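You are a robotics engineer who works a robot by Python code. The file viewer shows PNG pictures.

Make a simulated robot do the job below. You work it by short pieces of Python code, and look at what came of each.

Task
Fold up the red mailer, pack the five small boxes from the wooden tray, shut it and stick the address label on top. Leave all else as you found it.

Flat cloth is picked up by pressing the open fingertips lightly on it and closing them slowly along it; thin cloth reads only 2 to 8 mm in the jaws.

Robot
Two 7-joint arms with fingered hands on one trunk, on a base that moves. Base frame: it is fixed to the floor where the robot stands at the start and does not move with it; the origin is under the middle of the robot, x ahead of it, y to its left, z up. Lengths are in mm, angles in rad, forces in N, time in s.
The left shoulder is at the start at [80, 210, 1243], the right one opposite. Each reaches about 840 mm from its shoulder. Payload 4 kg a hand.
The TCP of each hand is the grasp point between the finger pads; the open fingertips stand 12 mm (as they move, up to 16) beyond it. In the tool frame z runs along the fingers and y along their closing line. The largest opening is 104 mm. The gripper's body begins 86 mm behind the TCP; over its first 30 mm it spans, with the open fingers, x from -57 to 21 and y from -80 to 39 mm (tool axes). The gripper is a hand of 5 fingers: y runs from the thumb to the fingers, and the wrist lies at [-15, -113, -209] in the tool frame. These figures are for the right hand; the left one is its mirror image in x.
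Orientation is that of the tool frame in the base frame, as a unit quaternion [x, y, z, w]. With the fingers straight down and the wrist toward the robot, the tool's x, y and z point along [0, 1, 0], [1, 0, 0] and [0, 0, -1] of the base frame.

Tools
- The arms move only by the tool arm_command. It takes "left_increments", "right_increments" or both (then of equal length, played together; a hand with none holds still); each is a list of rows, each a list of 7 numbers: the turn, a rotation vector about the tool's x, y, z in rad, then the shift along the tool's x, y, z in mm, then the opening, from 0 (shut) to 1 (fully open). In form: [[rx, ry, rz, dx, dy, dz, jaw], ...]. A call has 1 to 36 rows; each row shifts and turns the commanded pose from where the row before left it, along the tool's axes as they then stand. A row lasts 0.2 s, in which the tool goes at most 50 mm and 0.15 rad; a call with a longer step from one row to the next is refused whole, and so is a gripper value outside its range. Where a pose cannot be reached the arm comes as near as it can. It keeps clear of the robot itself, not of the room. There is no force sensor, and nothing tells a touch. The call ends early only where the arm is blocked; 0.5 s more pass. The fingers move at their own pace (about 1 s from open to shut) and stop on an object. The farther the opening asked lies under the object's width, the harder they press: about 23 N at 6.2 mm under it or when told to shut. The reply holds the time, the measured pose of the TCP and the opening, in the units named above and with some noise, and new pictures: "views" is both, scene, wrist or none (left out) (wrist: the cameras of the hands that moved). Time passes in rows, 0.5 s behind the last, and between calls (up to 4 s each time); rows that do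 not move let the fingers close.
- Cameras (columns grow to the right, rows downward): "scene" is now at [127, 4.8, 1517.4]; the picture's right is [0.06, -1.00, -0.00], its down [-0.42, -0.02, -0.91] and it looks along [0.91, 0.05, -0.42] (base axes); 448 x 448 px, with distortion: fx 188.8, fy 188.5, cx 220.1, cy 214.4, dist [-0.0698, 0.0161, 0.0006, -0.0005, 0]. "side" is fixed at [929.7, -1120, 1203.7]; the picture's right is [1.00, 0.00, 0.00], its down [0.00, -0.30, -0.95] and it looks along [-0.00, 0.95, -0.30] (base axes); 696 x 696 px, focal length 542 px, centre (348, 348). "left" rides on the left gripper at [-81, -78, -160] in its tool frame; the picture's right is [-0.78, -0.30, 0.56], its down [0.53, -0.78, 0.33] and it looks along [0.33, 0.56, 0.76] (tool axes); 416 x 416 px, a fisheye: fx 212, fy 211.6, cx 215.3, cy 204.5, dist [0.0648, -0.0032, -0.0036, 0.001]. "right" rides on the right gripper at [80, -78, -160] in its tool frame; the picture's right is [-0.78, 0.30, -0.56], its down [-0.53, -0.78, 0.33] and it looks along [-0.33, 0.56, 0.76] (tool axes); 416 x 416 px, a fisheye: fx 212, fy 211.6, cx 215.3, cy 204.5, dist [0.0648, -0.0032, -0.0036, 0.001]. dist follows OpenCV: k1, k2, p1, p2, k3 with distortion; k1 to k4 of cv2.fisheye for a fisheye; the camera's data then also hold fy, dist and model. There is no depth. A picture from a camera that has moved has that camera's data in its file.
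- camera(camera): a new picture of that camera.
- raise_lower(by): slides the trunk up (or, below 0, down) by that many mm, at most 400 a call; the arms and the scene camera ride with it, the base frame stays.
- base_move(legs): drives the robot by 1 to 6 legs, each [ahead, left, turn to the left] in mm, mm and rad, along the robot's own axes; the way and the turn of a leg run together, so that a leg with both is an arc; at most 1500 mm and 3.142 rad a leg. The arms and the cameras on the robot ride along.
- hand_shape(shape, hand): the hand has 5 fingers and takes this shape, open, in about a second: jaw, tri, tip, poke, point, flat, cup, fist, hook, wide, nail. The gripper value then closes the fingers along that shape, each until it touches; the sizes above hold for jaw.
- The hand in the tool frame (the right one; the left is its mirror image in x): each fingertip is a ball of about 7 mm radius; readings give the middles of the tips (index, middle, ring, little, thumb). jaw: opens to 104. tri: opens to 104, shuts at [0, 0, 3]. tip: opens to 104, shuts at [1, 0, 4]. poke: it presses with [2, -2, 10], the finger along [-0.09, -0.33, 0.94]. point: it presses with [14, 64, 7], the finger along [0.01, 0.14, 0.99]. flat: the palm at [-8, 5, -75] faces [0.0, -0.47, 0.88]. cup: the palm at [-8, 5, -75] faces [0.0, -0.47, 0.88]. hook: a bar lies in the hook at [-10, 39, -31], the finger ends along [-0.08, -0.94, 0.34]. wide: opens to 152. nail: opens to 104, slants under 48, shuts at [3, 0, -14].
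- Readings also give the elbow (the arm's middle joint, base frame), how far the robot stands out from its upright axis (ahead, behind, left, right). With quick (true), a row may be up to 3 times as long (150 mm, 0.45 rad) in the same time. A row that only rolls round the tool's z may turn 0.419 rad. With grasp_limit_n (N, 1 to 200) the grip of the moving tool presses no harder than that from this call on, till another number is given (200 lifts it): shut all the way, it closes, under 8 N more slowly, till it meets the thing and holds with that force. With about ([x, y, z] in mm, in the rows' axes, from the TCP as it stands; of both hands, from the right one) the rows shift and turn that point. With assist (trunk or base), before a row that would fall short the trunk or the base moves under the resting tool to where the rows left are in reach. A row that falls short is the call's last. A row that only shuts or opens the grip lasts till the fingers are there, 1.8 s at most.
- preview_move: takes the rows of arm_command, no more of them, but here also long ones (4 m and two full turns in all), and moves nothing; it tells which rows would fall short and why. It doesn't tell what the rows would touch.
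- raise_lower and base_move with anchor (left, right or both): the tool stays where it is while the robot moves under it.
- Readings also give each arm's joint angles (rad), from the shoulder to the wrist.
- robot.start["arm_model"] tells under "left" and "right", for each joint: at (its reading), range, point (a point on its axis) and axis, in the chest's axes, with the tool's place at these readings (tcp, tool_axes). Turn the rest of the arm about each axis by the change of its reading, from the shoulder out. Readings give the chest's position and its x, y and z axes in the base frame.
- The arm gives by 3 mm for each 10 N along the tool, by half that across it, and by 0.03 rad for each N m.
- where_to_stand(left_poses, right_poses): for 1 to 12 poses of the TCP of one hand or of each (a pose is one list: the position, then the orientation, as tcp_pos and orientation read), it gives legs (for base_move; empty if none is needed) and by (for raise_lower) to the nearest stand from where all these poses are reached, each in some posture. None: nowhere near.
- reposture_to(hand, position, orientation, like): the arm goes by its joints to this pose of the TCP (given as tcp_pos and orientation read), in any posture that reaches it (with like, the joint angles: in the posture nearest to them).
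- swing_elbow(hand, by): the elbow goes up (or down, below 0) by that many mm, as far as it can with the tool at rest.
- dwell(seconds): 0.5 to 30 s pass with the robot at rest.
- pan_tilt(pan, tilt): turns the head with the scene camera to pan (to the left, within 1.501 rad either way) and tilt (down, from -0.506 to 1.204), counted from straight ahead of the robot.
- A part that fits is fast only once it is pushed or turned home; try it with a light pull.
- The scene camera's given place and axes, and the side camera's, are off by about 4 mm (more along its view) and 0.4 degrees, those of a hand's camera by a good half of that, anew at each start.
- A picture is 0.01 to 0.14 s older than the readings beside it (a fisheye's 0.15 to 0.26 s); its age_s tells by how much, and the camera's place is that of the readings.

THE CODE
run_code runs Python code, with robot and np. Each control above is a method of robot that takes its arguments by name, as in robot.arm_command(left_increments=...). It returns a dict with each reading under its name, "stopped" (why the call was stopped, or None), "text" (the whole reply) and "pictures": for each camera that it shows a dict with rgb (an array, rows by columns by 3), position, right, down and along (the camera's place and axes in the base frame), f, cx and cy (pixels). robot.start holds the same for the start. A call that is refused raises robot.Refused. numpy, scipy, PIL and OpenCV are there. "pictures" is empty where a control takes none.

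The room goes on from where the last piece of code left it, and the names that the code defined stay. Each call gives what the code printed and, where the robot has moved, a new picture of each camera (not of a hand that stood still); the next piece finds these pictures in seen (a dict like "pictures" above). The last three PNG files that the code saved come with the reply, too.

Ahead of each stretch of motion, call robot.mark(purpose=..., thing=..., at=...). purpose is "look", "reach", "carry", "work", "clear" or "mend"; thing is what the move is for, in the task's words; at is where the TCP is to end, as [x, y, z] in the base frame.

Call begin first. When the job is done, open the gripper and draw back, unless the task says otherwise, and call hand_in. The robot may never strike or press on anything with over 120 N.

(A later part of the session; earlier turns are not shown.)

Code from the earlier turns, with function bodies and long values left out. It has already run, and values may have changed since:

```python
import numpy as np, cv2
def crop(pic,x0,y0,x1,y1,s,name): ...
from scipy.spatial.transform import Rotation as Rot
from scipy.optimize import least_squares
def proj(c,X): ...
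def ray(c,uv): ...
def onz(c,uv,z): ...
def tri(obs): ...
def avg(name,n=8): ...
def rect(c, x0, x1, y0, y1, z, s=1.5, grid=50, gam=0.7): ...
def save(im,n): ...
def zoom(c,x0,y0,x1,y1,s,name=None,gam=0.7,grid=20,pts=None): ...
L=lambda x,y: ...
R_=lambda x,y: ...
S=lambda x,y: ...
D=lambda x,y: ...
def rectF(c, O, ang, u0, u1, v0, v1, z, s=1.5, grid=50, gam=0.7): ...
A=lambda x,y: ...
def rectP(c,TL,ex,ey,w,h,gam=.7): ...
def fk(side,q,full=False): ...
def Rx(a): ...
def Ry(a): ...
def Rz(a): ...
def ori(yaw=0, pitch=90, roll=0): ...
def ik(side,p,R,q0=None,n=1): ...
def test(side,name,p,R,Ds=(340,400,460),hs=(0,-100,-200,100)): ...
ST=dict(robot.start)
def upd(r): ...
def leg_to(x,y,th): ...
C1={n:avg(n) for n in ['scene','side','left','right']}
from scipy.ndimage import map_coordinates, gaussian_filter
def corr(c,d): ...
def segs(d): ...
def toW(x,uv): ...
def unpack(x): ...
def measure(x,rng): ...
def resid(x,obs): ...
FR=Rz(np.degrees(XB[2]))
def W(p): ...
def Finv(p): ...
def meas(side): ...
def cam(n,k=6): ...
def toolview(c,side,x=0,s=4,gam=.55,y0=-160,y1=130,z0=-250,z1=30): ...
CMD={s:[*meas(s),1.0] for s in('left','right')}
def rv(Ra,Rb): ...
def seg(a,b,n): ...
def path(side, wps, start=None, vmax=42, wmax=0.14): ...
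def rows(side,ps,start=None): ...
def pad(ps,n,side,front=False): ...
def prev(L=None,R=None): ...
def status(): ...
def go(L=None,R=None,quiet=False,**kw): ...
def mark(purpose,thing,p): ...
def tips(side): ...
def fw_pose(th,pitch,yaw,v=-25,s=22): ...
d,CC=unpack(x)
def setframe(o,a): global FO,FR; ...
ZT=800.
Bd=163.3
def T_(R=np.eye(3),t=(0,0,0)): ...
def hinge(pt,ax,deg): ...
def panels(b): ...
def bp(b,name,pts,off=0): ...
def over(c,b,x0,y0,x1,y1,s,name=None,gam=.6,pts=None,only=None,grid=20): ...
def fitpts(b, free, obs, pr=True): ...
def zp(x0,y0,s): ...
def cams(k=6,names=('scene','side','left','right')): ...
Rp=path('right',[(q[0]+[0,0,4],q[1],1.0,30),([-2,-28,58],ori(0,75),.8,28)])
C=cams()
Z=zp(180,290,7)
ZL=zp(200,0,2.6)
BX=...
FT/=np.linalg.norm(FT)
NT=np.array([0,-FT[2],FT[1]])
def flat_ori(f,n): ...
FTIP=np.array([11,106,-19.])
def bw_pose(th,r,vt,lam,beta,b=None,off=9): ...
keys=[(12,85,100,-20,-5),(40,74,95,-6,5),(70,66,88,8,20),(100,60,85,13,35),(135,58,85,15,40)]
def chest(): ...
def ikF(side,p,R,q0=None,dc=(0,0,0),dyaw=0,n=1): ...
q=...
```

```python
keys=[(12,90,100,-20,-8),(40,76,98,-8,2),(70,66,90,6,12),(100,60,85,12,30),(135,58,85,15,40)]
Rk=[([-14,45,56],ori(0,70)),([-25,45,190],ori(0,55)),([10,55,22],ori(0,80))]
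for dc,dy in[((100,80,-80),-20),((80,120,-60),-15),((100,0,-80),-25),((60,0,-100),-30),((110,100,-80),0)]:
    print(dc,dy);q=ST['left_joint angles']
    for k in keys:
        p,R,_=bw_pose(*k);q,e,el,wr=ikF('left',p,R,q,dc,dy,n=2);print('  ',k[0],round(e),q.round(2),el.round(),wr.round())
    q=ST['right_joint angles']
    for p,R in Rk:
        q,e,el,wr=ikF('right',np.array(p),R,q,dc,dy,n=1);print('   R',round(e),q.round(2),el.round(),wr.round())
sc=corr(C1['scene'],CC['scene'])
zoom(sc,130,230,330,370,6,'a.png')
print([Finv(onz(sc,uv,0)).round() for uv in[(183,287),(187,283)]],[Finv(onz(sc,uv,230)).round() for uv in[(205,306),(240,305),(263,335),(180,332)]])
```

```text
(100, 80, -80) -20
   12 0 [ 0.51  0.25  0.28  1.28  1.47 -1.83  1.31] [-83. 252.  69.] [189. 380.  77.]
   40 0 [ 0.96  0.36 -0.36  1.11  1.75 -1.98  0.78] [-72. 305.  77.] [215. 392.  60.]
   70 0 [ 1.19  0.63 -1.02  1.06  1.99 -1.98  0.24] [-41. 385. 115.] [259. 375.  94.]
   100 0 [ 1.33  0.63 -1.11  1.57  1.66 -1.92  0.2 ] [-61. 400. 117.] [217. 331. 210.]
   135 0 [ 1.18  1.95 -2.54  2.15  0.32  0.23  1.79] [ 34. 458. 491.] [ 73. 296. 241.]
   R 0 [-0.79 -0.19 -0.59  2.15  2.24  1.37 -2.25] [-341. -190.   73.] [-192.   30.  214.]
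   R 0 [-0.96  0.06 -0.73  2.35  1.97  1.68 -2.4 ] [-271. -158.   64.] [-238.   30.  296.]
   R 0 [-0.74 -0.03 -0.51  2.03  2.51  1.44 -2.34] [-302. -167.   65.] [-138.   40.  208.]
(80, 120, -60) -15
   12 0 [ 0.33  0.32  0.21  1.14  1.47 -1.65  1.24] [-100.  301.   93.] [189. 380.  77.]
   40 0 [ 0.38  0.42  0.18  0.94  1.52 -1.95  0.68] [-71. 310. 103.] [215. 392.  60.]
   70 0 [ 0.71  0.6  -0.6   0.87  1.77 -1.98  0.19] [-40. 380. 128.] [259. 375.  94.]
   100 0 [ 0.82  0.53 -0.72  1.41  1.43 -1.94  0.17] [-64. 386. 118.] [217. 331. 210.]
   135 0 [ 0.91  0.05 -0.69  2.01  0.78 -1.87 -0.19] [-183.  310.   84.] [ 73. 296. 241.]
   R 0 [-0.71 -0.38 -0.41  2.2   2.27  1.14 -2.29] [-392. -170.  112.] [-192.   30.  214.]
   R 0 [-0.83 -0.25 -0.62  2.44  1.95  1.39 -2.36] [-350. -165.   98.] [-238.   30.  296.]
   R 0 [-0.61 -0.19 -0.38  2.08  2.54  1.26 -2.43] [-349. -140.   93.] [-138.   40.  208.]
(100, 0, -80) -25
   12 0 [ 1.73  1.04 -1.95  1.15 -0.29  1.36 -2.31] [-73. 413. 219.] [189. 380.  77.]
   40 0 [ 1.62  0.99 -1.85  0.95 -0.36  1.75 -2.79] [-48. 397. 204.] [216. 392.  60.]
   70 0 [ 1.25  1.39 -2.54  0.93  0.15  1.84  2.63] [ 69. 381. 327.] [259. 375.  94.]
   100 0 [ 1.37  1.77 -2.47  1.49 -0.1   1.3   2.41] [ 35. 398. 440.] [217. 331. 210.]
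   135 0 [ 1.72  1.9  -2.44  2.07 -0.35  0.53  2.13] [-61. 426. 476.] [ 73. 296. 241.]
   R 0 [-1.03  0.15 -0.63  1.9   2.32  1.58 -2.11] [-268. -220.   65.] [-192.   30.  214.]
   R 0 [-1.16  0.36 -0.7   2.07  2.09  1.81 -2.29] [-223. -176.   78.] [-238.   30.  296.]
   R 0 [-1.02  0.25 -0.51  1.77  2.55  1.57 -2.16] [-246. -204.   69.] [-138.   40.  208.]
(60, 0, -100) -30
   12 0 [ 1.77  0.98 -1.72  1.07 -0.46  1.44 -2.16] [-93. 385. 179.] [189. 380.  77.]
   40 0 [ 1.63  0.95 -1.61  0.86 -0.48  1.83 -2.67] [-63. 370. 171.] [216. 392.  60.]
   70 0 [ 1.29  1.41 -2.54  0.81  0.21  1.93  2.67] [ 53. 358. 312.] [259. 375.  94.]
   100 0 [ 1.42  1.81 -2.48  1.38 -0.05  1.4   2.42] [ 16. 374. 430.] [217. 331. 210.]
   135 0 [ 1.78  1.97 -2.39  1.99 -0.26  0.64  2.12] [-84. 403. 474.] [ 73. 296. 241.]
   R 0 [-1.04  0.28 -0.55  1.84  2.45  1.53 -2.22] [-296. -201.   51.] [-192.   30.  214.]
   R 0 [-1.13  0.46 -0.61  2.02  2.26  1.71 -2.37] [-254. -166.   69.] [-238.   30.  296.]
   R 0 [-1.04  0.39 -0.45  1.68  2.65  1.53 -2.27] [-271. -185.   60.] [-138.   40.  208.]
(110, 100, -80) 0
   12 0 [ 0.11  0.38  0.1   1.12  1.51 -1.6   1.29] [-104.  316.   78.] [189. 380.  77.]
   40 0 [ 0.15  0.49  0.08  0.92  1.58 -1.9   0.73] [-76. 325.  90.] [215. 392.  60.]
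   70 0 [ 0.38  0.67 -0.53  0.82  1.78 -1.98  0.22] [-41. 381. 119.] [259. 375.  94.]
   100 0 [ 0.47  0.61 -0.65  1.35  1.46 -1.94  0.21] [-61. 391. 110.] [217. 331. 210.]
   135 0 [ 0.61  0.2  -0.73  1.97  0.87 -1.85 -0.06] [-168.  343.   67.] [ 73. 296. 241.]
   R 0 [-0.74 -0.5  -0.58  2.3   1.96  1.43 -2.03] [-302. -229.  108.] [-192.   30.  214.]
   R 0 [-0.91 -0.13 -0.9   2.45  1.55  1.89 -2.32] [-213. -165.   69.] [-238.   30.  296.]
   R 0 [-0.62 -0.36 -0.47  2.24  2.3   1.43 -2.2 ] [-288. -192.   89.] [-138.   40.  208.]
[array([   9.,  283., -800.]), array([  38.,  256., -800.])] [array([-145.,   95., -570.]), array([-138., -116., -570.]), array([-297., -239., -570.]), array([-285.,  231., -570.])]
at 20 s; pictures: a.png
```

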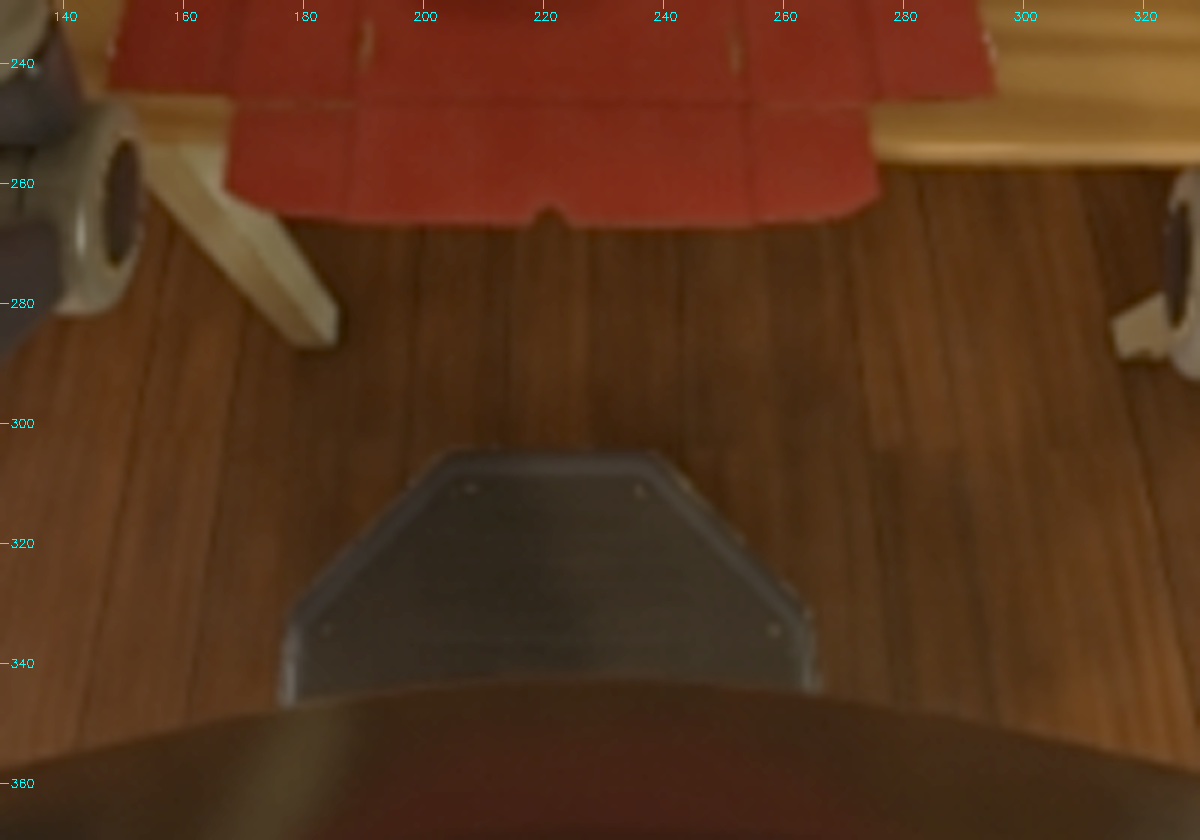

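```python
def hand_ori(yaw,slope,roll,side='left'):
    # flat hand: fingers along yaw, sloping down; roll 0 = palm down, + = thumb side up
    f=Rz(yaw)@Ry(slope)@np.array([1.,0,0]);n=Rz(yaw)@Ry(slope)@np.array([0,0,-1.])
    n=Rot.from_rotvec(f*np.radians(-roll if side=='left' else roll)).as_matrix()@n
    return flat_ori(f,n)
print(hand_ori(-90,0,90).round(2))
ITIP=np.array([-6,103,-20.])
def bw_pose(th,r,vt,yaw,slope,roll,b=None,off=8.5):
    b=BX if b is None else b
    t=np.radians(th);e=np.array([np.cos(t),0,np.sin(t)]);n=np.array([-np.sin(t),0,np.cos(t)])
    R=hand_ori(yaw,slope,roll);tip=np.array([Bd,vt,1.5])+r*e-off*n
    Q=Rz(b['yaw']);return Q@(tip-R@ITIP)+[b['u'],b['v'],0],Q@R,1.0
keys=[(12,88,98,-88,14,0),(42,72,95,-94,16,5),(70,65,90,-96,24,20),(100,60,85,-90,35,25),(135,58,85,-72,42,25)]
for dc,dy in[((90,115,-70),-12),((90,115,0),-12),((90,160,-50),-15),((60,160,-50),-20)]:
    print(dc,dy);q=ST['left_joint angles']
    for k in keys:
        p,R,_=bw_pose(*k);q,e,el,wr=ikF('left',p,R,q,dc,dy,n=1);print('  ',k[0],round(e),q.round(2),el.round(),wr.round())
    q=ST['right_joint angles']
    for p,R in Rk:
        q,e,el,wr=ikF('right',np.array(p),R,q,dc,dy,n=1);print('   R',round(e),q.round(2),el.round(),wr.round())
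```

```text
[[ 0.    0.59 -0.81]
 [ 0.   -0.81 -0.59]
 [-1.    0.   -0.  ]]
(90, 115, -70) -12
   12 0 [ 0.38  0.54 -0.01  0.96  1.03 -1.62 -1.68] [-40. 325. 107.] [257. 375. 106.]
   42 0 [ 0.37  0.55 -0.03  1.07  1.01 -1.78 -1.54] [-37. 325. 108.] [259. 366. 145.]
   70 0 [ 0.34  0.52 -0.06  1.27  0.94 -1.94 -1.16] [-43. 321. 105.] [243. 345. 192.]
   100 0 [ 0.42  0.41 -0.24  1.61  0.87 -1.98 -0.79] [-75. 328.  92.] [187. 314. 238.]
   135 0 [ 0.39  0.15 -0.26  1.99  0.65 -1.93 -0.47] [-152.  311.   75.] [ 90. 287. 251.]
   R 0 [-0.72 -0.41 -0.46  2.25  2.2   1.22 -2.23] [-372. -185.  106.] [-192.   30.  214.]
   R 0 [-0.86 -0.22 -0.7   2.46  1.85  1.53 -2.35] [-315. -169.   85.] [-238.   30.  296.]
   R 0 [-0.61 -0.23 -0.42  2.13  2.49  1.32 -2.39] [-335. -152.   86.] [-138.   40.  208.]
(90, 115, 0) -12
   12 0 [ 0.37  0.58  0.    0.67  1.03 -1.49 -1.9 ] [-30. 326. 182.] [257. 375. 106.]
   42 0 [ 0.37  0.55 -0.03  0.84  0.99 -1.65 -1.73] [-37. 325. 178.] [259. 366. 145.]
   70 0 [ 0.34  0.48 -0.06  1.1   0.88 -1.8  -1.34] [-55. 319. 169.] [243. 345. 192.]
   100 0 [ 0.3   0.32 -0.08  1.48  0.75 -1.85 -0.99] [-101.  310.  153.] [187. 314. 238.]
   135 0 [ 0.27  0.02 -0.12  1.85  0.58 -1.73 -0.66] [-190.  303.  144.] [ 90. 287. 251.]
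   R 0 [-0.71 -0.48 -0.39  2.05  2.12  1.   -2.03] [-392. -193.  187.] [-192.   30.  214.]
   R 0 [-0.81 -0.5  -0.58  2.31  1.78  1.2  -2.05] [-384. -210.  189.] [-238.   30.  296.]
   R 0 [-0.64 -0.31 -0.35  1.95  2.43  1.08 -2.25] [-356. -162.  164.] [-138.   40.  208.]
(90, 160, -50) -15
   12 0 [ 0.34  0.49 -0.01  0.97  1.03 -1.53 -1.68] [-43. 351. 120.] [257. 375. 106.]
   42 0 [ 0.34  0.5  -0.03  1.09  1.01 -1.68 -1.53] [-41. 351. 121.] [259. 366. 145.]
   70 0 [ 0.31  0.47 -0.06  1.28  0.92 -1.84 -1.14] [-48. 347. 118.] [243. 345. 192.]
   100 0 [ 0.25  0.35 -0.09  1.61  0.78 -1.91 -0.79] [-82. 342. 106.] [187. 314. 238.]
   135 0 [ 0.19  0.08 -0.14  1.97  0.57 -1.8  -0.43] [-160.  342.   94.] [ 90. 287. 251.]
   R 0 [-0.71 -0.56 -0.27  2.26  2.32  0.96 -2.31] [-425. -148.  149.] [-192.   30.  214.]
   R 0 [-0.8  -0.55 -0.51  2.53  1.94  1.14 -2.29] [-413. -164.  147.] [-238.   30.  296.]
   R 0 [-0.63 -0.34 -0.23  2.14  2.61  1.12 -2.52] [-380. -114.  118.] [-138.   40.  208.]
(60, 160, -50) -20
   12 0 [ 0.43  0.55  0.03  0.88  1.01 -1.54 -1.72] [-41. 340. 128.] [257. 375. 106.]
   42 0 [ 0.43  0.55 -0.    1.01  0.99 -1.7  -1.57] [-40. 340. 128.] [259. 366. 145.]
   70 0 [ 0.4   0.52 -0.03  1.22  0.91 -1.86 -1.18] [-49. 336. 124.] [243. 345. 192.]
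   100 0 [ 0.35  0.39 -0.05  1.56  0.77 -1.92 -0.83] [-84. 329. 109.] [187. 314. 238.]
   135 0 [ 0.28  0.12 -0.1   1.93  0.59 -1.83 -0.47] [-163.  329.   94.] [ 90. 287. 251.]
   R 0 [-0.68 -0.37 -0.24  2.18  2.51  0.97 -2.5 ] [-439. -114.  122.] [-192.   30.  214.]
   R 0 [-0.75 -0.34 -0.38  2.47  2.25  1.1  -2.5 ] [-426. -122.  118.] [-238.   30.  296.]
   R 0 [-0.62 -0.17 -0.23  2.03  2.72  1.14 -2.62] [-387.  -91.  102.] [-138.   40.  208.]
at 20 s; pictures: none, as the robot has not moved
```

```python
def flat_pose(tip,yaw,slope,roll,side='left',T=None):
    R=hand_ori(yaw,slope,roll,side);T=ITIP*([1,1,1] if side=='left' else [-1,1,1]) if T is None else T
    return np.array(tip,float)-R@T,R,1.0
rb=Finv(np.r_[ST['robot x, y, heading'][:2],ZT]);dc=np.array([95,125,0.]);dy=-10
pre=flat_pose([252,240,55],-88,14,0)
pb=rb+Rz(-dy)@(pre[0]-rb-dc);Rb=Rz(-dy)@pre[1];print(pb,pb+Rb@ITIP)
Lp=path('left',[(CMD['left'][0]+[0,15,45],None,.8),(pb,Rb,1.0)])
pp=bp(BX,'fw',[(-57,45)])[0];print(pp)
Rp=[tuple(CMD['right'])]*2+path('right',[(pp+[-1,0,1],ori(1.7,70),.45,25)])
prev(L=Lp,R=Rp)
mark('reach','red mailer front wall',pp)
go(L=Lp,R=Rp)
r=upd(robot.hand_shape(shape='flat',hand='left'));print(ST['left_fingertips'])
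def base_to(du,dv,dyaw,anchor=None):
    x0,y0,t0=ST['robot x, y, heading'];t=np.array([x0,y0,0])+FR@[du,dv,0]
    kw={} if anchor is None else {'anchor':anchor}
    old={s:meas(s) for s in CMD}
    r=upd(robot.base_move(legs=[leg_to(t[0],t[1],t0+np.radians(dyaw))],**kw));print(r['stopped'],ST['robot x, y, heading'],ST['clock'])
    for s in CMD:
        p,R=meas(s);print(s,'moved',(p-old[s][0]).round(1));CMD[s][0]=p;CMD[s][1]=R
    return r
r=base_to(95,125,-10,'right');print(r['text']);status()
```

```text
[115.94044518 293.88940885  -2.23472968] [128.35500882 206.6250729   55.        ]
[-15.57830653  41.6582516   55.09165137]
every row is in reach
left fingertips at the last pose, as now bent (base frame): [[682.0, 308.0, 809.0], [697.0, 316.0, 809.0], [710.0, 324.0, 813.0], [723.0, 335.0, 824.0], [654.0, 370.0, 783.0]]
right fingertips at the last pose, as now bent (base frame): [[660.0, 84.0, 869.0], [666.0, 68.0, 869.0], [670.0, 52.0, 873.0], [671.0, 36.0, 888.0], [575.0, 49.0, 836.0]]
t 22.6
left p [113.8 288.3  20.6] err [-2.1 -5.6 22.8] rot [-0.6  0.1 -0.3] w 80.0 jaw q [0.59, 0.717, -0.002, 0.663, 0.965, -1.796, -1.934] el [-155.  308.  205.]
right p [-16.7  43.5  56.5] err [-0.2  1.8  0.4] rot [-0.3  0.3  0. ] w 45.4 jaw q [-0.661, -0.037, -0.457, 1.763, 2.229, 1.274, -1.979] el [-321. -239.  145.]
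[[-12.1, 92.4, -21.4], [10.7, 101.5, -14.5], [31.0, 92.7, -17.8], [54.3, 72.4, -33.3], [-45.7, 52.7, -45.4]]
None [336.3, 61.6, 0.128] 27.5
left moved [141.2  37.2  -0.8]
right moved [-0.2  3.3 -0.6]
clock: 27.5
left_tcp_pos: [793.4, 419.1, 796.9]
left_orientation: [0.968, 0.161, 0.031, 0.188]
left_width: 0.1
left_shape: flat
left_fingertips: [[-11.1, 93.9, -21.2], [11.1, 106.0, -18.6], [33.4, 97.6, -24.1], [54.3, 72.4, -33.3], [-40.9, 57.4, -47.2]]
left_joint angles: [0.595, 0.714, -0.007, 0.609, 0.946, -1.761, -1.99]
left_elbow: [522.8, 403.3, 1003.1]
right_tcp_pos: [619.0, 71.3, 855.1]
right_orientation: [0.576, 0.799, 0.14, 0.101]
right_width: 45.4
right_shape: jaw
right_fingertips: [[6.4, 29.7, 3.8], [-10.7, 30.9, 3.8], [-26.6, 32.1, 0.3], [-42.2, 33.0, -11.9], [-0.5, -31.6, 3.3]]
right_joint angles: [-0.754, -0.565, -0.332, 2.087, 2.1, 0.965, -2.0]
right_elbow: [330.7, -273.3, 1000.5]
trunk travel left (down, up): [-619.0, 221.0]
robot x, y, heading: [336.3, 61.6, 0.128]
stands out: [573.0, 270.0, 533.0, 407.0]
chest position: [336.3, 64.5, 1243.4]
chest axes: [[0.992, 0.1261, -0.0015], [-0.1261, 0.992, -0.0005], [0.0014, 0.0007, 1.0]]
head pan, tilt: [-0.002, 1.0]
left p [254.5 332.3  -3.1] err [0. 0. 0.] rot [0. 0. 0.] w 0.1 flat q [0.595, 0.714, -0.007, 0.609, 0.946, -1.761, -1.99] el [ -9. 395. 203.]
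right p [-12.9  49.7  55.1] err [0. 0. 0.] rot [0. 0. 0.] w 45.4 jaw q [-0.754, -0.565, -0.332, 2.087, 2.1, 0.965, -2.0] el [-388. -197.  200.]
at 27 s; pictures: scene, right, left, side
```

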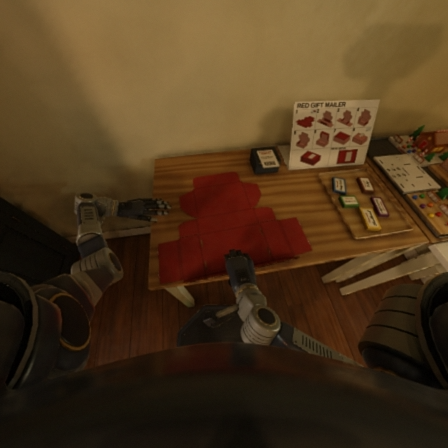

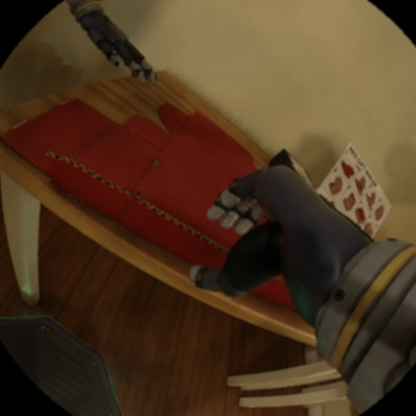

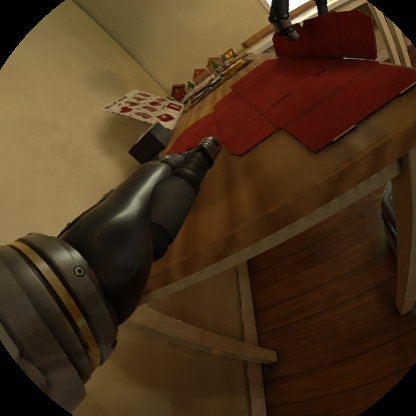

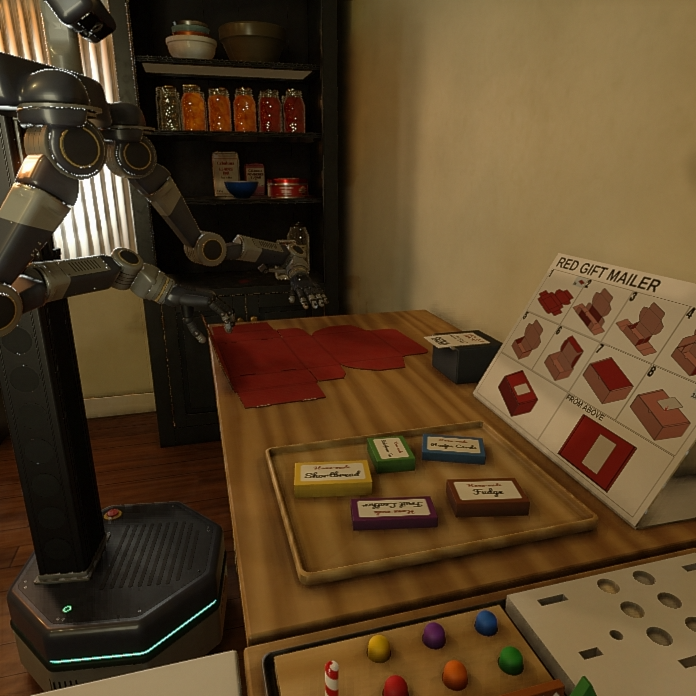

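```python
JO=np.array([[6,58.5,3],[-11,59.4,4],[-27.5,59.7,.5],[-43,57,-19],[0,-59.5,2.2]]);JS=np.array([[6,7,4],[-11,7,4],[-27,8,0],[-42,10,-12],[0,-8,3.]])
FLT=np.array([[11.1,93.9,-21.2],[-11.1,106,-18.6],[-33.4,97.6,-24.1],[-54.3,72.4,-33.3],[40.9,57.4,-47.2]])
MCP=np.array([[8,24,-76],[-11,30,-76],[-29,26,-76],[-46,20,-76.]])
def tipsT(shape,j):
    if shape=='flat': return FLT
    T=JS+(JO-JS)*j;T[3,2]=-12-7*j**3;return T
def spheres(side,shape,j):
    T=tipsT(shape,j);S=[]
    for i in range(4):
        a,b=MCP[i],T[i];d=b-a;l=np.linalg.norm(d);tot=[88,97,92,78][i] if shape!='flat' else l
        h=np.sqrt(max(tot**2-l**2,0))/2*.9;n=np.array([0,d[2],-d[1]]);n/=np.linalg.norm(n);m=(a+b)/2+n*h
        for t in(0,.33,.66): S.append((f'f{i}p',a+(m-a)*t,9));S.append((f'f{i}d',m+(b-m)*t,8))
        S.append((f'f{i}tip',b,7))
    a=np.array([4,-32,-88.]) if shape!='flat' else np.array([16,-25,-95.]);b=T[4]
    m=(a+b)/2+(np.array([0,-14*(1-j),0]) if shape!='flat' else np.array([8,0,0]))
    for t in(0,.33,.66): S.append(('thp',a+(m-a)*t,12));S.append(('thd',m+(b-m)*t,9))
    S.append(('thtip',b,7.5))
    for xx in(-42,-25,-8,8):
        for (y,z,r_) in((8,-86,14),(-12,-98,16)): S.append(('palm',np.array([xx,y,z]),r_))
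    for (y,z,r_) in((-38,-112,25),(-55,-133,33),(-75,-160,33)): S.append(('cuff',np.array([-15,y,z]),r_))
    for xx in(-30,0): S.append(('wrist',np.array([xx,-113,-209.]),38))
    S+=[('cam',np.array([84,-85,-170.]),22),('cam',np.array([45,-82,-165.]),10)]
    P_=np.array([s[1] for s in S],float)
    if side=='left': P_[:,0]*=-1
    return [s[0] for s in S],P_,np.array([s[2] for s in S],float)
def tedge(v): return -26.5+0.016*v
def polydist(q,pl):
    pl=np.array(pl,float);a=pl;b=np.roll(pl,-1,0);d=b-a
    t=np.clip(((q[:,None,:]-a)*d).sum(-1)/(d*d).sum(-1),0,1);dist=np.linalg.norm(q[:,None,:]-a-t[...,None]*d,axis=-1).min(1)
    ins=np.array([cv2.pointPolygonTest(pl.astype(np.float32),(float(x_),float(y_)),False)>=0 for x_,y_ in q])
    return np.where(ins,0,dist)
def clear(side,pose,shape=None,b=None,lim=6):
    shape=shape or ST[side+'_shape'];nm,P_,r_=spheres(side,shape,pose[2]);X=pose[0]+P_@pose[1].T;out={}
    du=np.maximum(tedge(X[:,1])-X[:,0],0);dv=np.maximum(X[:,1]-331,0);dw=np.maximum(np.maximum(X[:,2],-70-X[:,2]),0)
    d=np.where((du==0)&(dv==0),np.maximum(X[:,2],-70-X[:,2]),np.sqrt(du**2+dv**2+dw**2))-r_;k=d.argmin()
    if d[k]<lim: out['TABLE']=(nm[k],round(float(d[k])))
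    if b is not None:
        for n,(M,pl) in panels(b).items():
            q=(X-M[:3,3])@M[:3,:3];d=np.hypot(polydist(q[:,:2],pl),q[:,2])-r_-1;k=d.argmin()
            if d[k]<lim: out[n]=(nm[k],round(float(d[k])))
    return out
def chk(side,ps,b=None,shape=None,lim=6):
    for i,p in enumerate(ps):
        o=clear(side,p,shape,b[i] if isinstance(b,list) else b,lim)
        if o: print(side,i,p[0].round(),o)
def hh(Lp,Rp,ls=None,rs=None):
    n=max(len(Lp),len(Rp));Lp=pad(Lp,n,'left');Rp=pad(Rp,n,'right');best=(1e9,)
    for i,(a,c) in enumerate(zip(Lp,Rp)):
        na,Pa,ra=spheres('left',ls or ST['left_shape'],a[2]);nb,Pb,rb_=spheres('right',rs or ST['right_shape'],c[2])
        D_=np.linalg.norm((a[0]+Pa@a[1].T)[:,None]-(c[0]+Pb@c[1].T)[None],axis=-1)-ra[:,None]-rb_[None];k=np.unravel_index(D_.argmin(),D_.shape)
        if D_[k]<best[0]: best=(round(float(D_[k])),i,na[k[0]],nb[k[1]])
    print('hand-hand',best)
C=cams()
over(C['scene'],BX,140,160,330,300,6.5,'c.png');over(C['side'],BX,190,290,450,420,5,'b.png');over(C['left'],BX,140,0,416,200,4.5,'a.png',pts=tips('left'))
```

```text
at 27 s; pictures: c.png, b.png, a.png
```

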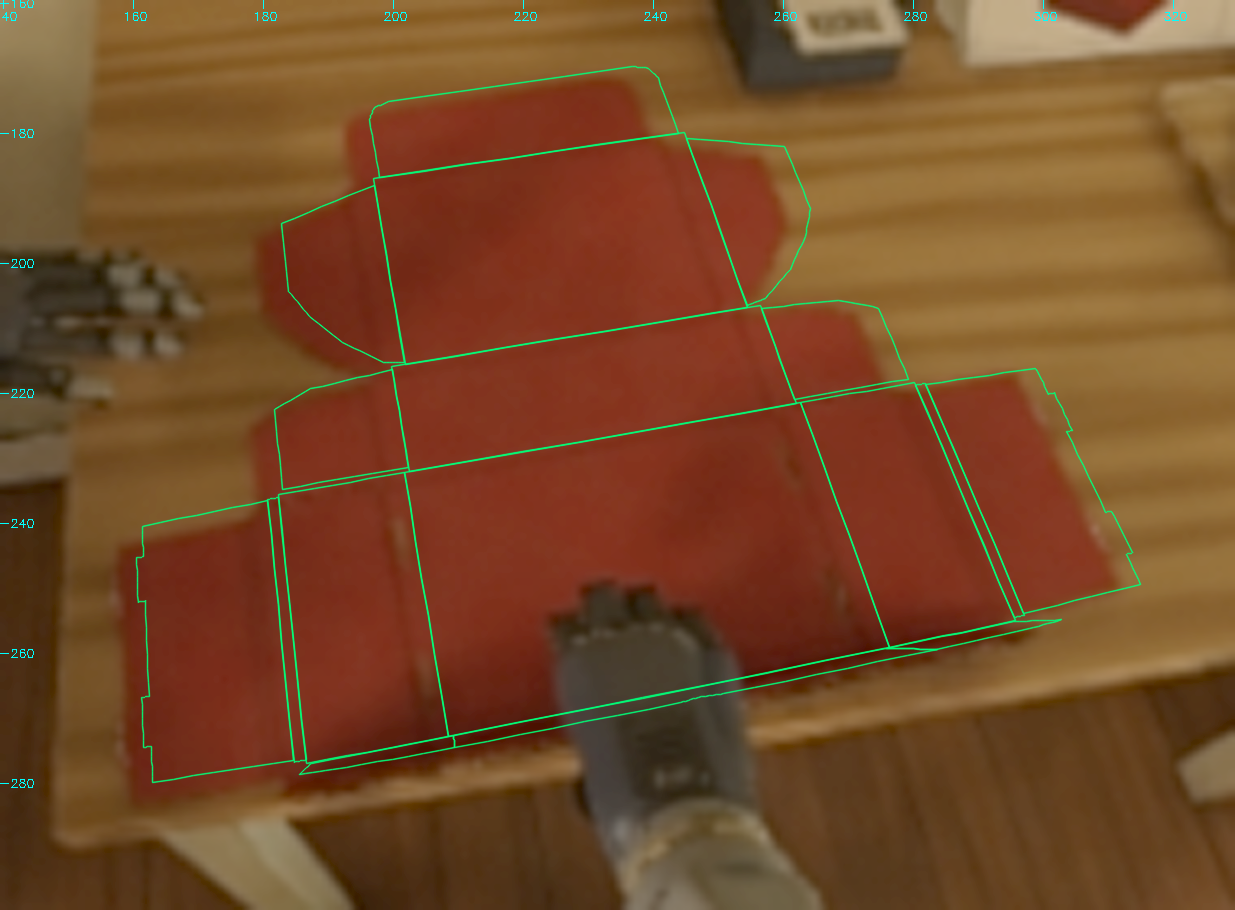

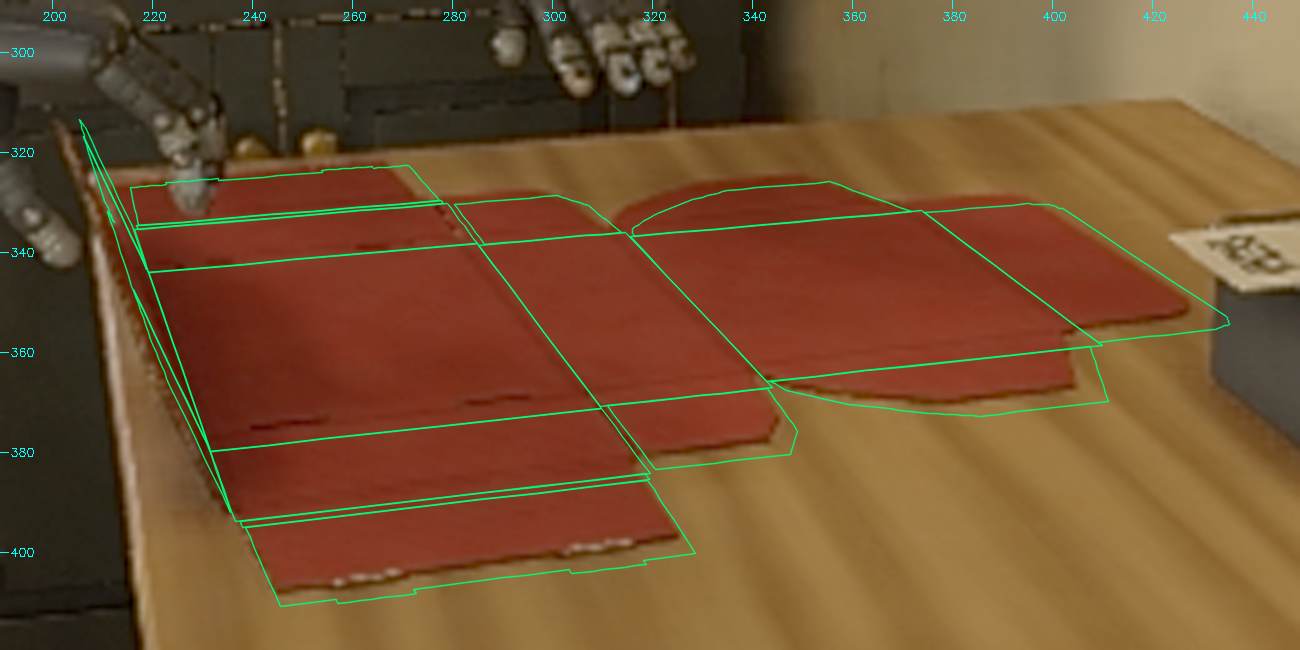

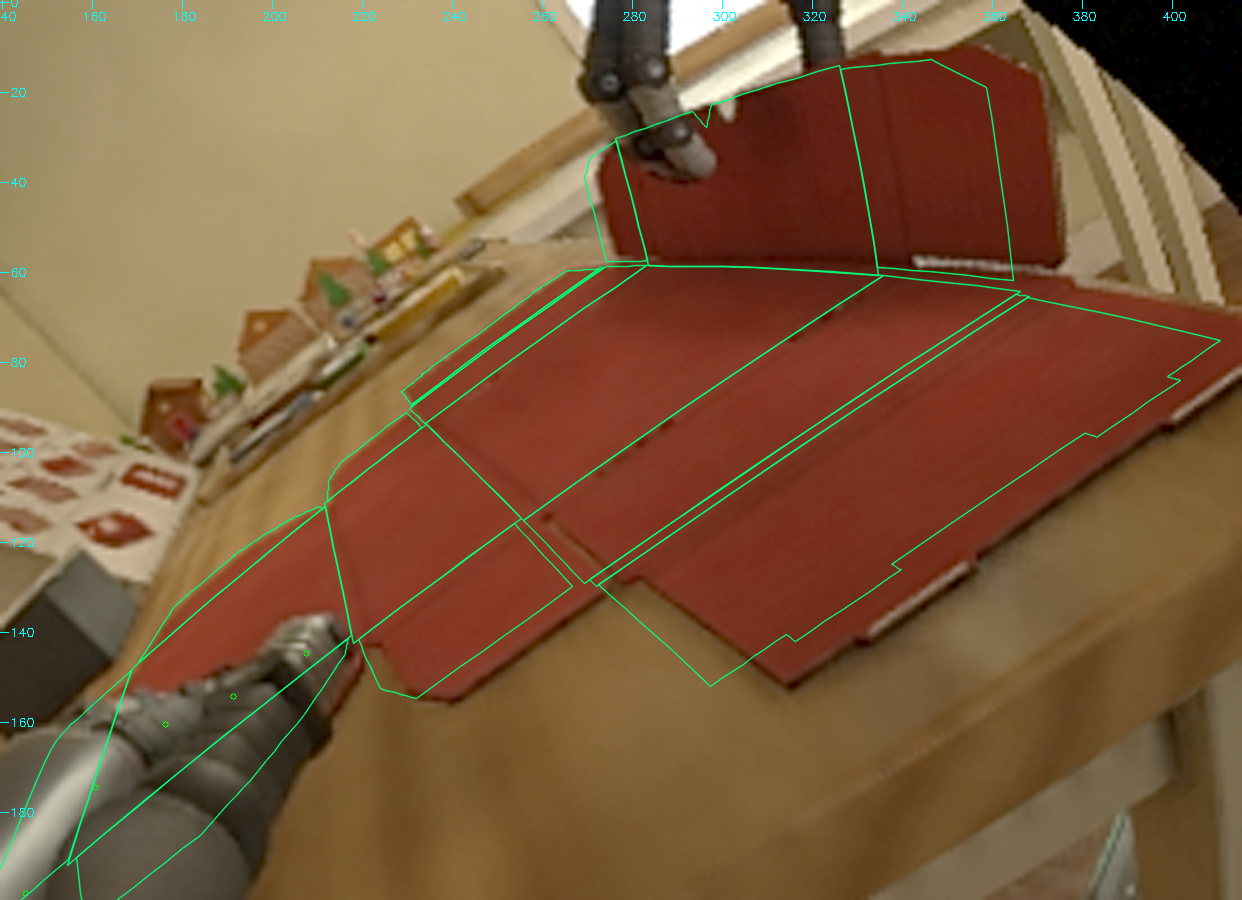

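```python
def robmask(c,grow=1.25):
    m=np.zeros(c['rgb'].shape[:2],np.uint8)
    for s in('left','right'):
        p,R=meas(s);sh=ST[s+'_shape'];j=min(1,ST[s+'_width']/104) if sh!='flat' else 1
        nm,P_,r_=spheres(s,sh if sh in('flat','jaw') else 'jaw',j);X=p+P_@R.T
        wr=p+R@np.array([-15 if s=='right' else 15,-113,-209]);el=Finv(ST[s+'_elbow'])
        X=np.r_[X,np.linspace(wr,el,12)];r_=np.r_[r_,np.full(12,42)];nm=nm+['fa']*12
        for n,a,r in zip(nm,W(X),r_):
            dd=np.linalg.norm(a-c['position'])
            if dd<r*1.5 or (a-c['position'])@c['along']<0.2*dd: continue
            u=proj(c,a)[0];cv2.circle(m,(int(u[0]),int(u[1])),int(c['f']*r*grow/dd*1.1)+2,1,-1)
    return m>0
def redness(c):
    im=c['rgb'].astype(float);return np.clip((0.42-(im[...,1]+2)/(im[...,0]+4))/0.2,0,1)
def autofit(b,C,free,rngs=(8,5,3,3),use=('scene','side','left','right'),pr=True):
    b=dict(b);pre_={n:(redness(C[n]),robmask(C[n])) for n in use if n in C}
    samp=[]
    for n,(M,pl) in panels(b).items():
        pl=np.array(pl+[pl[0]],float)
        for i in range(len(pl)-1):
            l=np.linalg.norm(pl[i+1]-pl[i]);k=int(l//12)
            for t in (np.arange(k)+.5)/max(k,1): samp.append((n,pl[i]+(pl[i+1]-pl[i])*t,(pl[i+1]-pl[i])/l))
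    pn=[s[0] for s in samp];q=np.array([np.r_[s[1],0,1] for s in samp]);tq=np.array([np.r_[s[2],0,0] for s in samp])
    def pts3(b,q):
        P=panels(b);return W(np.einsum('nij,nj->ni',np.array([P[n][0] for n in pn]),q)[:,:3])
    for rg in rngs:
        ob={};X=pts3(b,q);X2=pts3(b,q+tq)
        for n,(red,rm) in pre_.items():
            c=C[n];H_,W_=red.shape;sil=np.zeros((H_*3,W_*3),np.uint8)
            for _,(M,pl) in panels(b).items():
                pl=np.array(pl+[pl[0]],float);qq=np.concatenate([np.linspace(pl[i],pl[i+1],8) for i in range(len(pl)-1)])
                cv2.fillPoly(sil,[((proj(c,W(np.c_[qq,np.zeros(len(qq))]@M[:3,:3].T+M[:3,3]))+.5)*3).astype(np.int32)],1)
            uv=proj(c,X);t=proj(c,X2)-uv;t/=np.linalg.norm(t,axis=1)[:,None]+1e-9;nr=np.c_[-t[:,1],t[:,0]];L_=[]
            g=rg*(1 if n in('scene','side') else 1.8);o=np.arange(-g,g+.01,.25)
            for i in range(len(uv)):
                if uv[i].min()<g+3 or uv[i].max()>W_-g-4: continue
                if n in('left','right') and np.hypot(*(uv[i]-[215,204]))>232: continue
                a_=((uv[i]+1.5*nr[i]+.5)*3).astype(int);b_=((uv[i]-1.5*nr[i]+.5)*3).astype(int);sa,sb=sil[a_[1],a_[0]],sil[b_[1],b_[0]]
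                if sa==sb: continue
                nn=nr[i] if sb else -nr[i];pp=uv[i]+o[:,None]*nn
                f=map_coordinates(red,[pp[:,1],pp[:,0]],order=1);cr=np.where((f[:-1]>=.5)&(f[1:]<.5))[0]
                if len(cr)==0: continue
                k=cr[np.abs(o[cr]).argmin()];e=uv[i]+(o[k]+.25*(f[k]-.5)/(f[k]-f[k+1]))*nn
                if rm[int(e[1]),int(e[0])]: continue
                L_.append((i,e,nn))
            if L_: ob[n]=[np.array(z) for z in zip(*L_)]
        z0=np.array([b[k] for k in free],float)
        def f(z):
            bb=dict(b);bb.update(zip(free,z));X=pts3(bb,q)
            return np.concatenate([((proj(C[n],X[i])-e)*nn).sum(1)*(1 if n in('scene','side') else .5) for n,(i,e,nn) in ob.items()]+[.03*(z-z0)])
        s=least_squares(f,z0,loss='cauchy',f_scale=max(.6,rg/5));b.update(zip(free,map(float,s.x)))
    sd_=np.sqrt(np.diag(np.linalg.inv(s.jac.T@s.jac)))*.8
    if pr: print({k:f'{b[k]:.1f}±{e:.1f}' for k,e in zip(free,sd_)},{n:len(v[0]) for n,v in ob.items()},'med',np.median(np.abs(s.fun)).round(2))
    return b
BX.update(u=-2,v=10)
BX=autofit(BX,C,['u','v','yaw','fw','feL','feR'])
over(C['scene'],BX,140,160,330,300,6.5,'c.png');over(C['left'],BX,140,0,416,200,4.5,'a.png',pts=tips('left'))
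```

```text
{'u': '-2.2±0.3', 'v': '8.1±0.6', 'yaw': '2.5±0.1', 'fw': '71.6±0.4', 'feL': '-1.9±0.9', 'feR': '1.3±0.7'} {'scene': 159, 'side': 178, 'left': 128, 'right': 109} med 0.44
at 27 s; pictures: c.png, a.png
```

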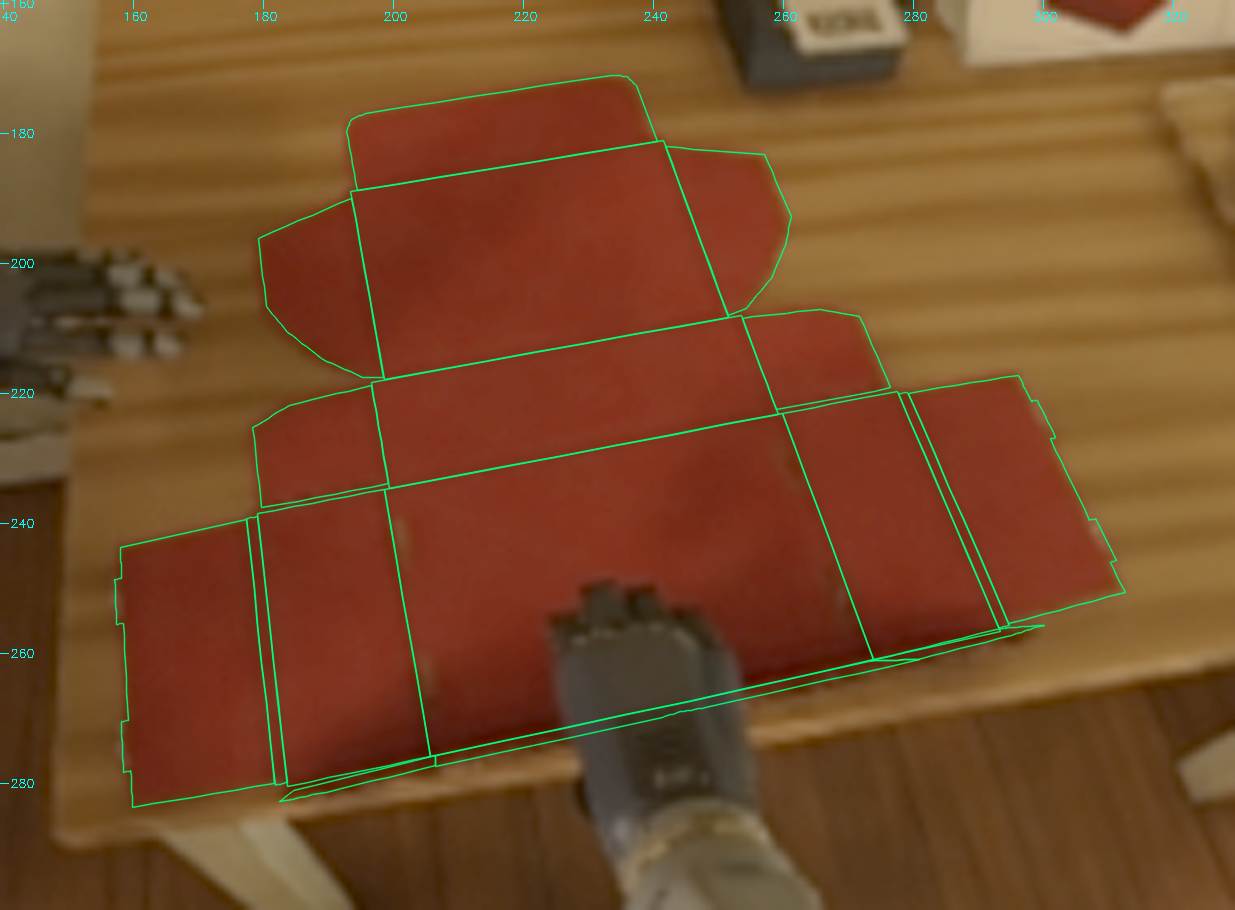

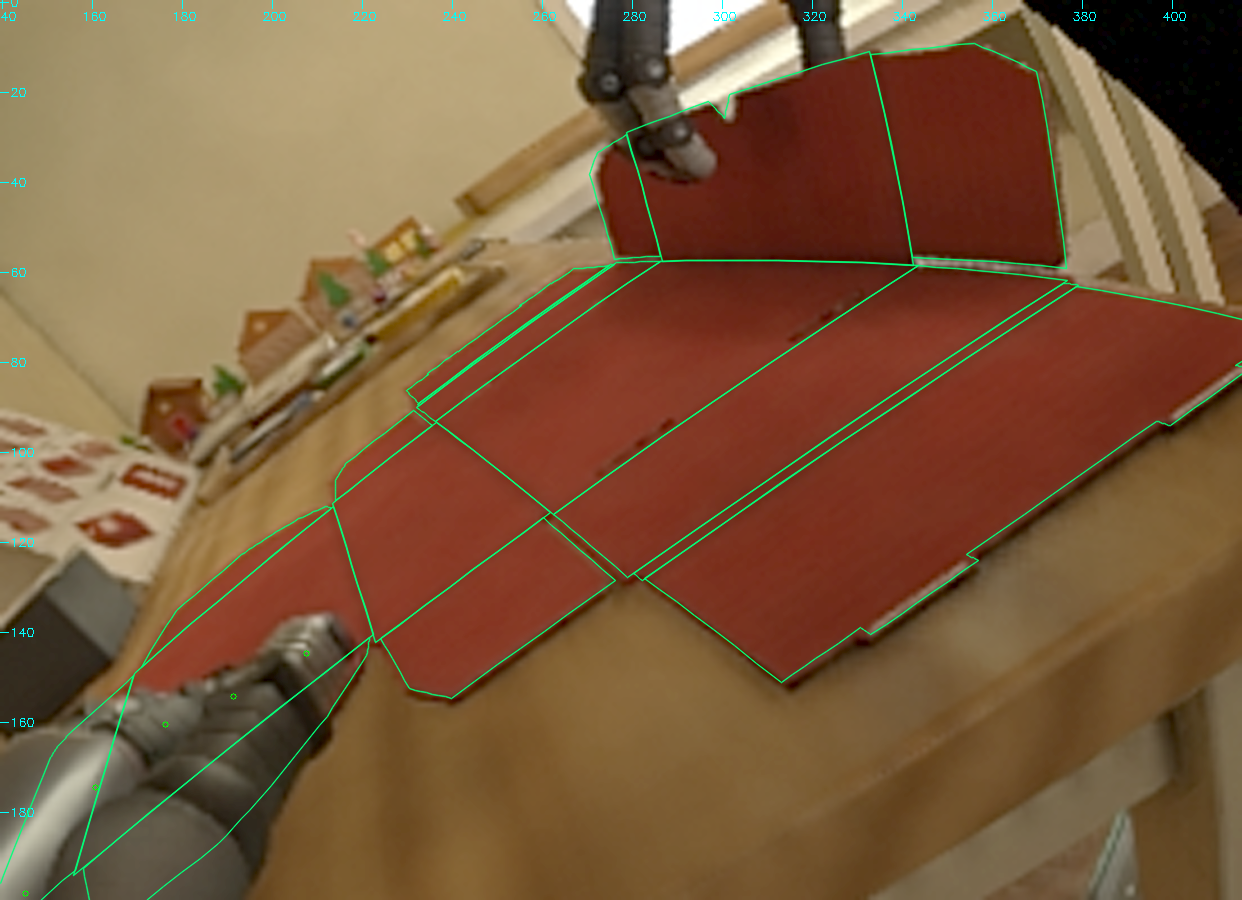

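```python
ITIP=np.array([-11.1,93.9,-21.2])
pp=bp(BX,'fw',[(-56,40)])[0];print(pp)
Rp=path('right',[(pp,ori(2.5,71),.25,-2),(None,None,0,-1)])
mark('reach','red mailer front wall',pp)
go(R=Rp)
Rp=path('right',[(pp+[2,0,20],ori(2,73),0,20),(pp+[8,0,130],ori(1,80),0,28)])
Lp=path('left',[flat_pose([243,246,17],-87,13,0)+(-5,)])
chk('left',Lp,BX,lim=10);hh(Lp,Rp);prev(L=Lp,R=Rp)
mark('work','red mailer',Rp[-1][0])
go(L=Lp,R=Rp)
C=cams();b=dict(BX,pit=16,w=125,u=15,bw=3)
over(C['side'],b,170,240,450,420,4.5,'b.png');over(C['left'],b,100,0,416,200,4,'a.png',pts=tips('left'))
```

```text
[-21.69360941  47.30336067  54.62254052]
t 30.8
left p [254.5 332.2  -3.2] err [-0.  -0.1 -0.1] rot [0. 0. 0.] w 0.1 flat q [0.595, 0.714, -0.007, 0.609, 0.946, -1.759, -1.99] el [ -9. 395. 203.]
right p [-24.6  44.6  55.8] err [-2.9 -2.7  1.2] rot [ 0.1  0.  -0.2] w 0.3 jaw q [-0.766, -0.616, -0.328, 2.121, 2.103, 0.951, -2.005] el [-394. -207.  214.]
hand-hand (308, 0, 'f0tip', 'f0d')
every row is in reach
left fingertips at the last pose, as now bent (base frame): [[806.0, 332.0, 818.0], [831.0, 328.0, 821.0], [848.0, 345.0, 822.0], [860.0, 376.0, 821.0], [763.0, 363.0, 828.0]]
right fingertips at the last pose, as now bent (base frame): [[619.0, 75.0, 983.0], [624.0, 57.0, 983.0], [629.0, 41.0, 986.0], [631.0, 25.0, 999.0], [609.0, 65.0, 982.0]]
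t 32.5
left p [250.3 324.4 -39.4] err [ 0.3 -0.1 -0.1] rot [-0.3 -0.1 -0.2] w 0.1 flat q [0.588, 0.721, 0.002, 0.461, 0.949, -1.672, -2.091] el [ -5. 397. 208.]
right p [-14.9  46.1 185.4] err [-1.2 -1.2  0.8] rot [-0.1  0.2 -0.3] w 0.2 jaw q [-0.67, -0.141, -0.476, 2.464, 2.44, 1.71, -2.538] el [-290. -130.  149.]
at 32 s; pictures: scene, right, left, side, b.png, a.png
```

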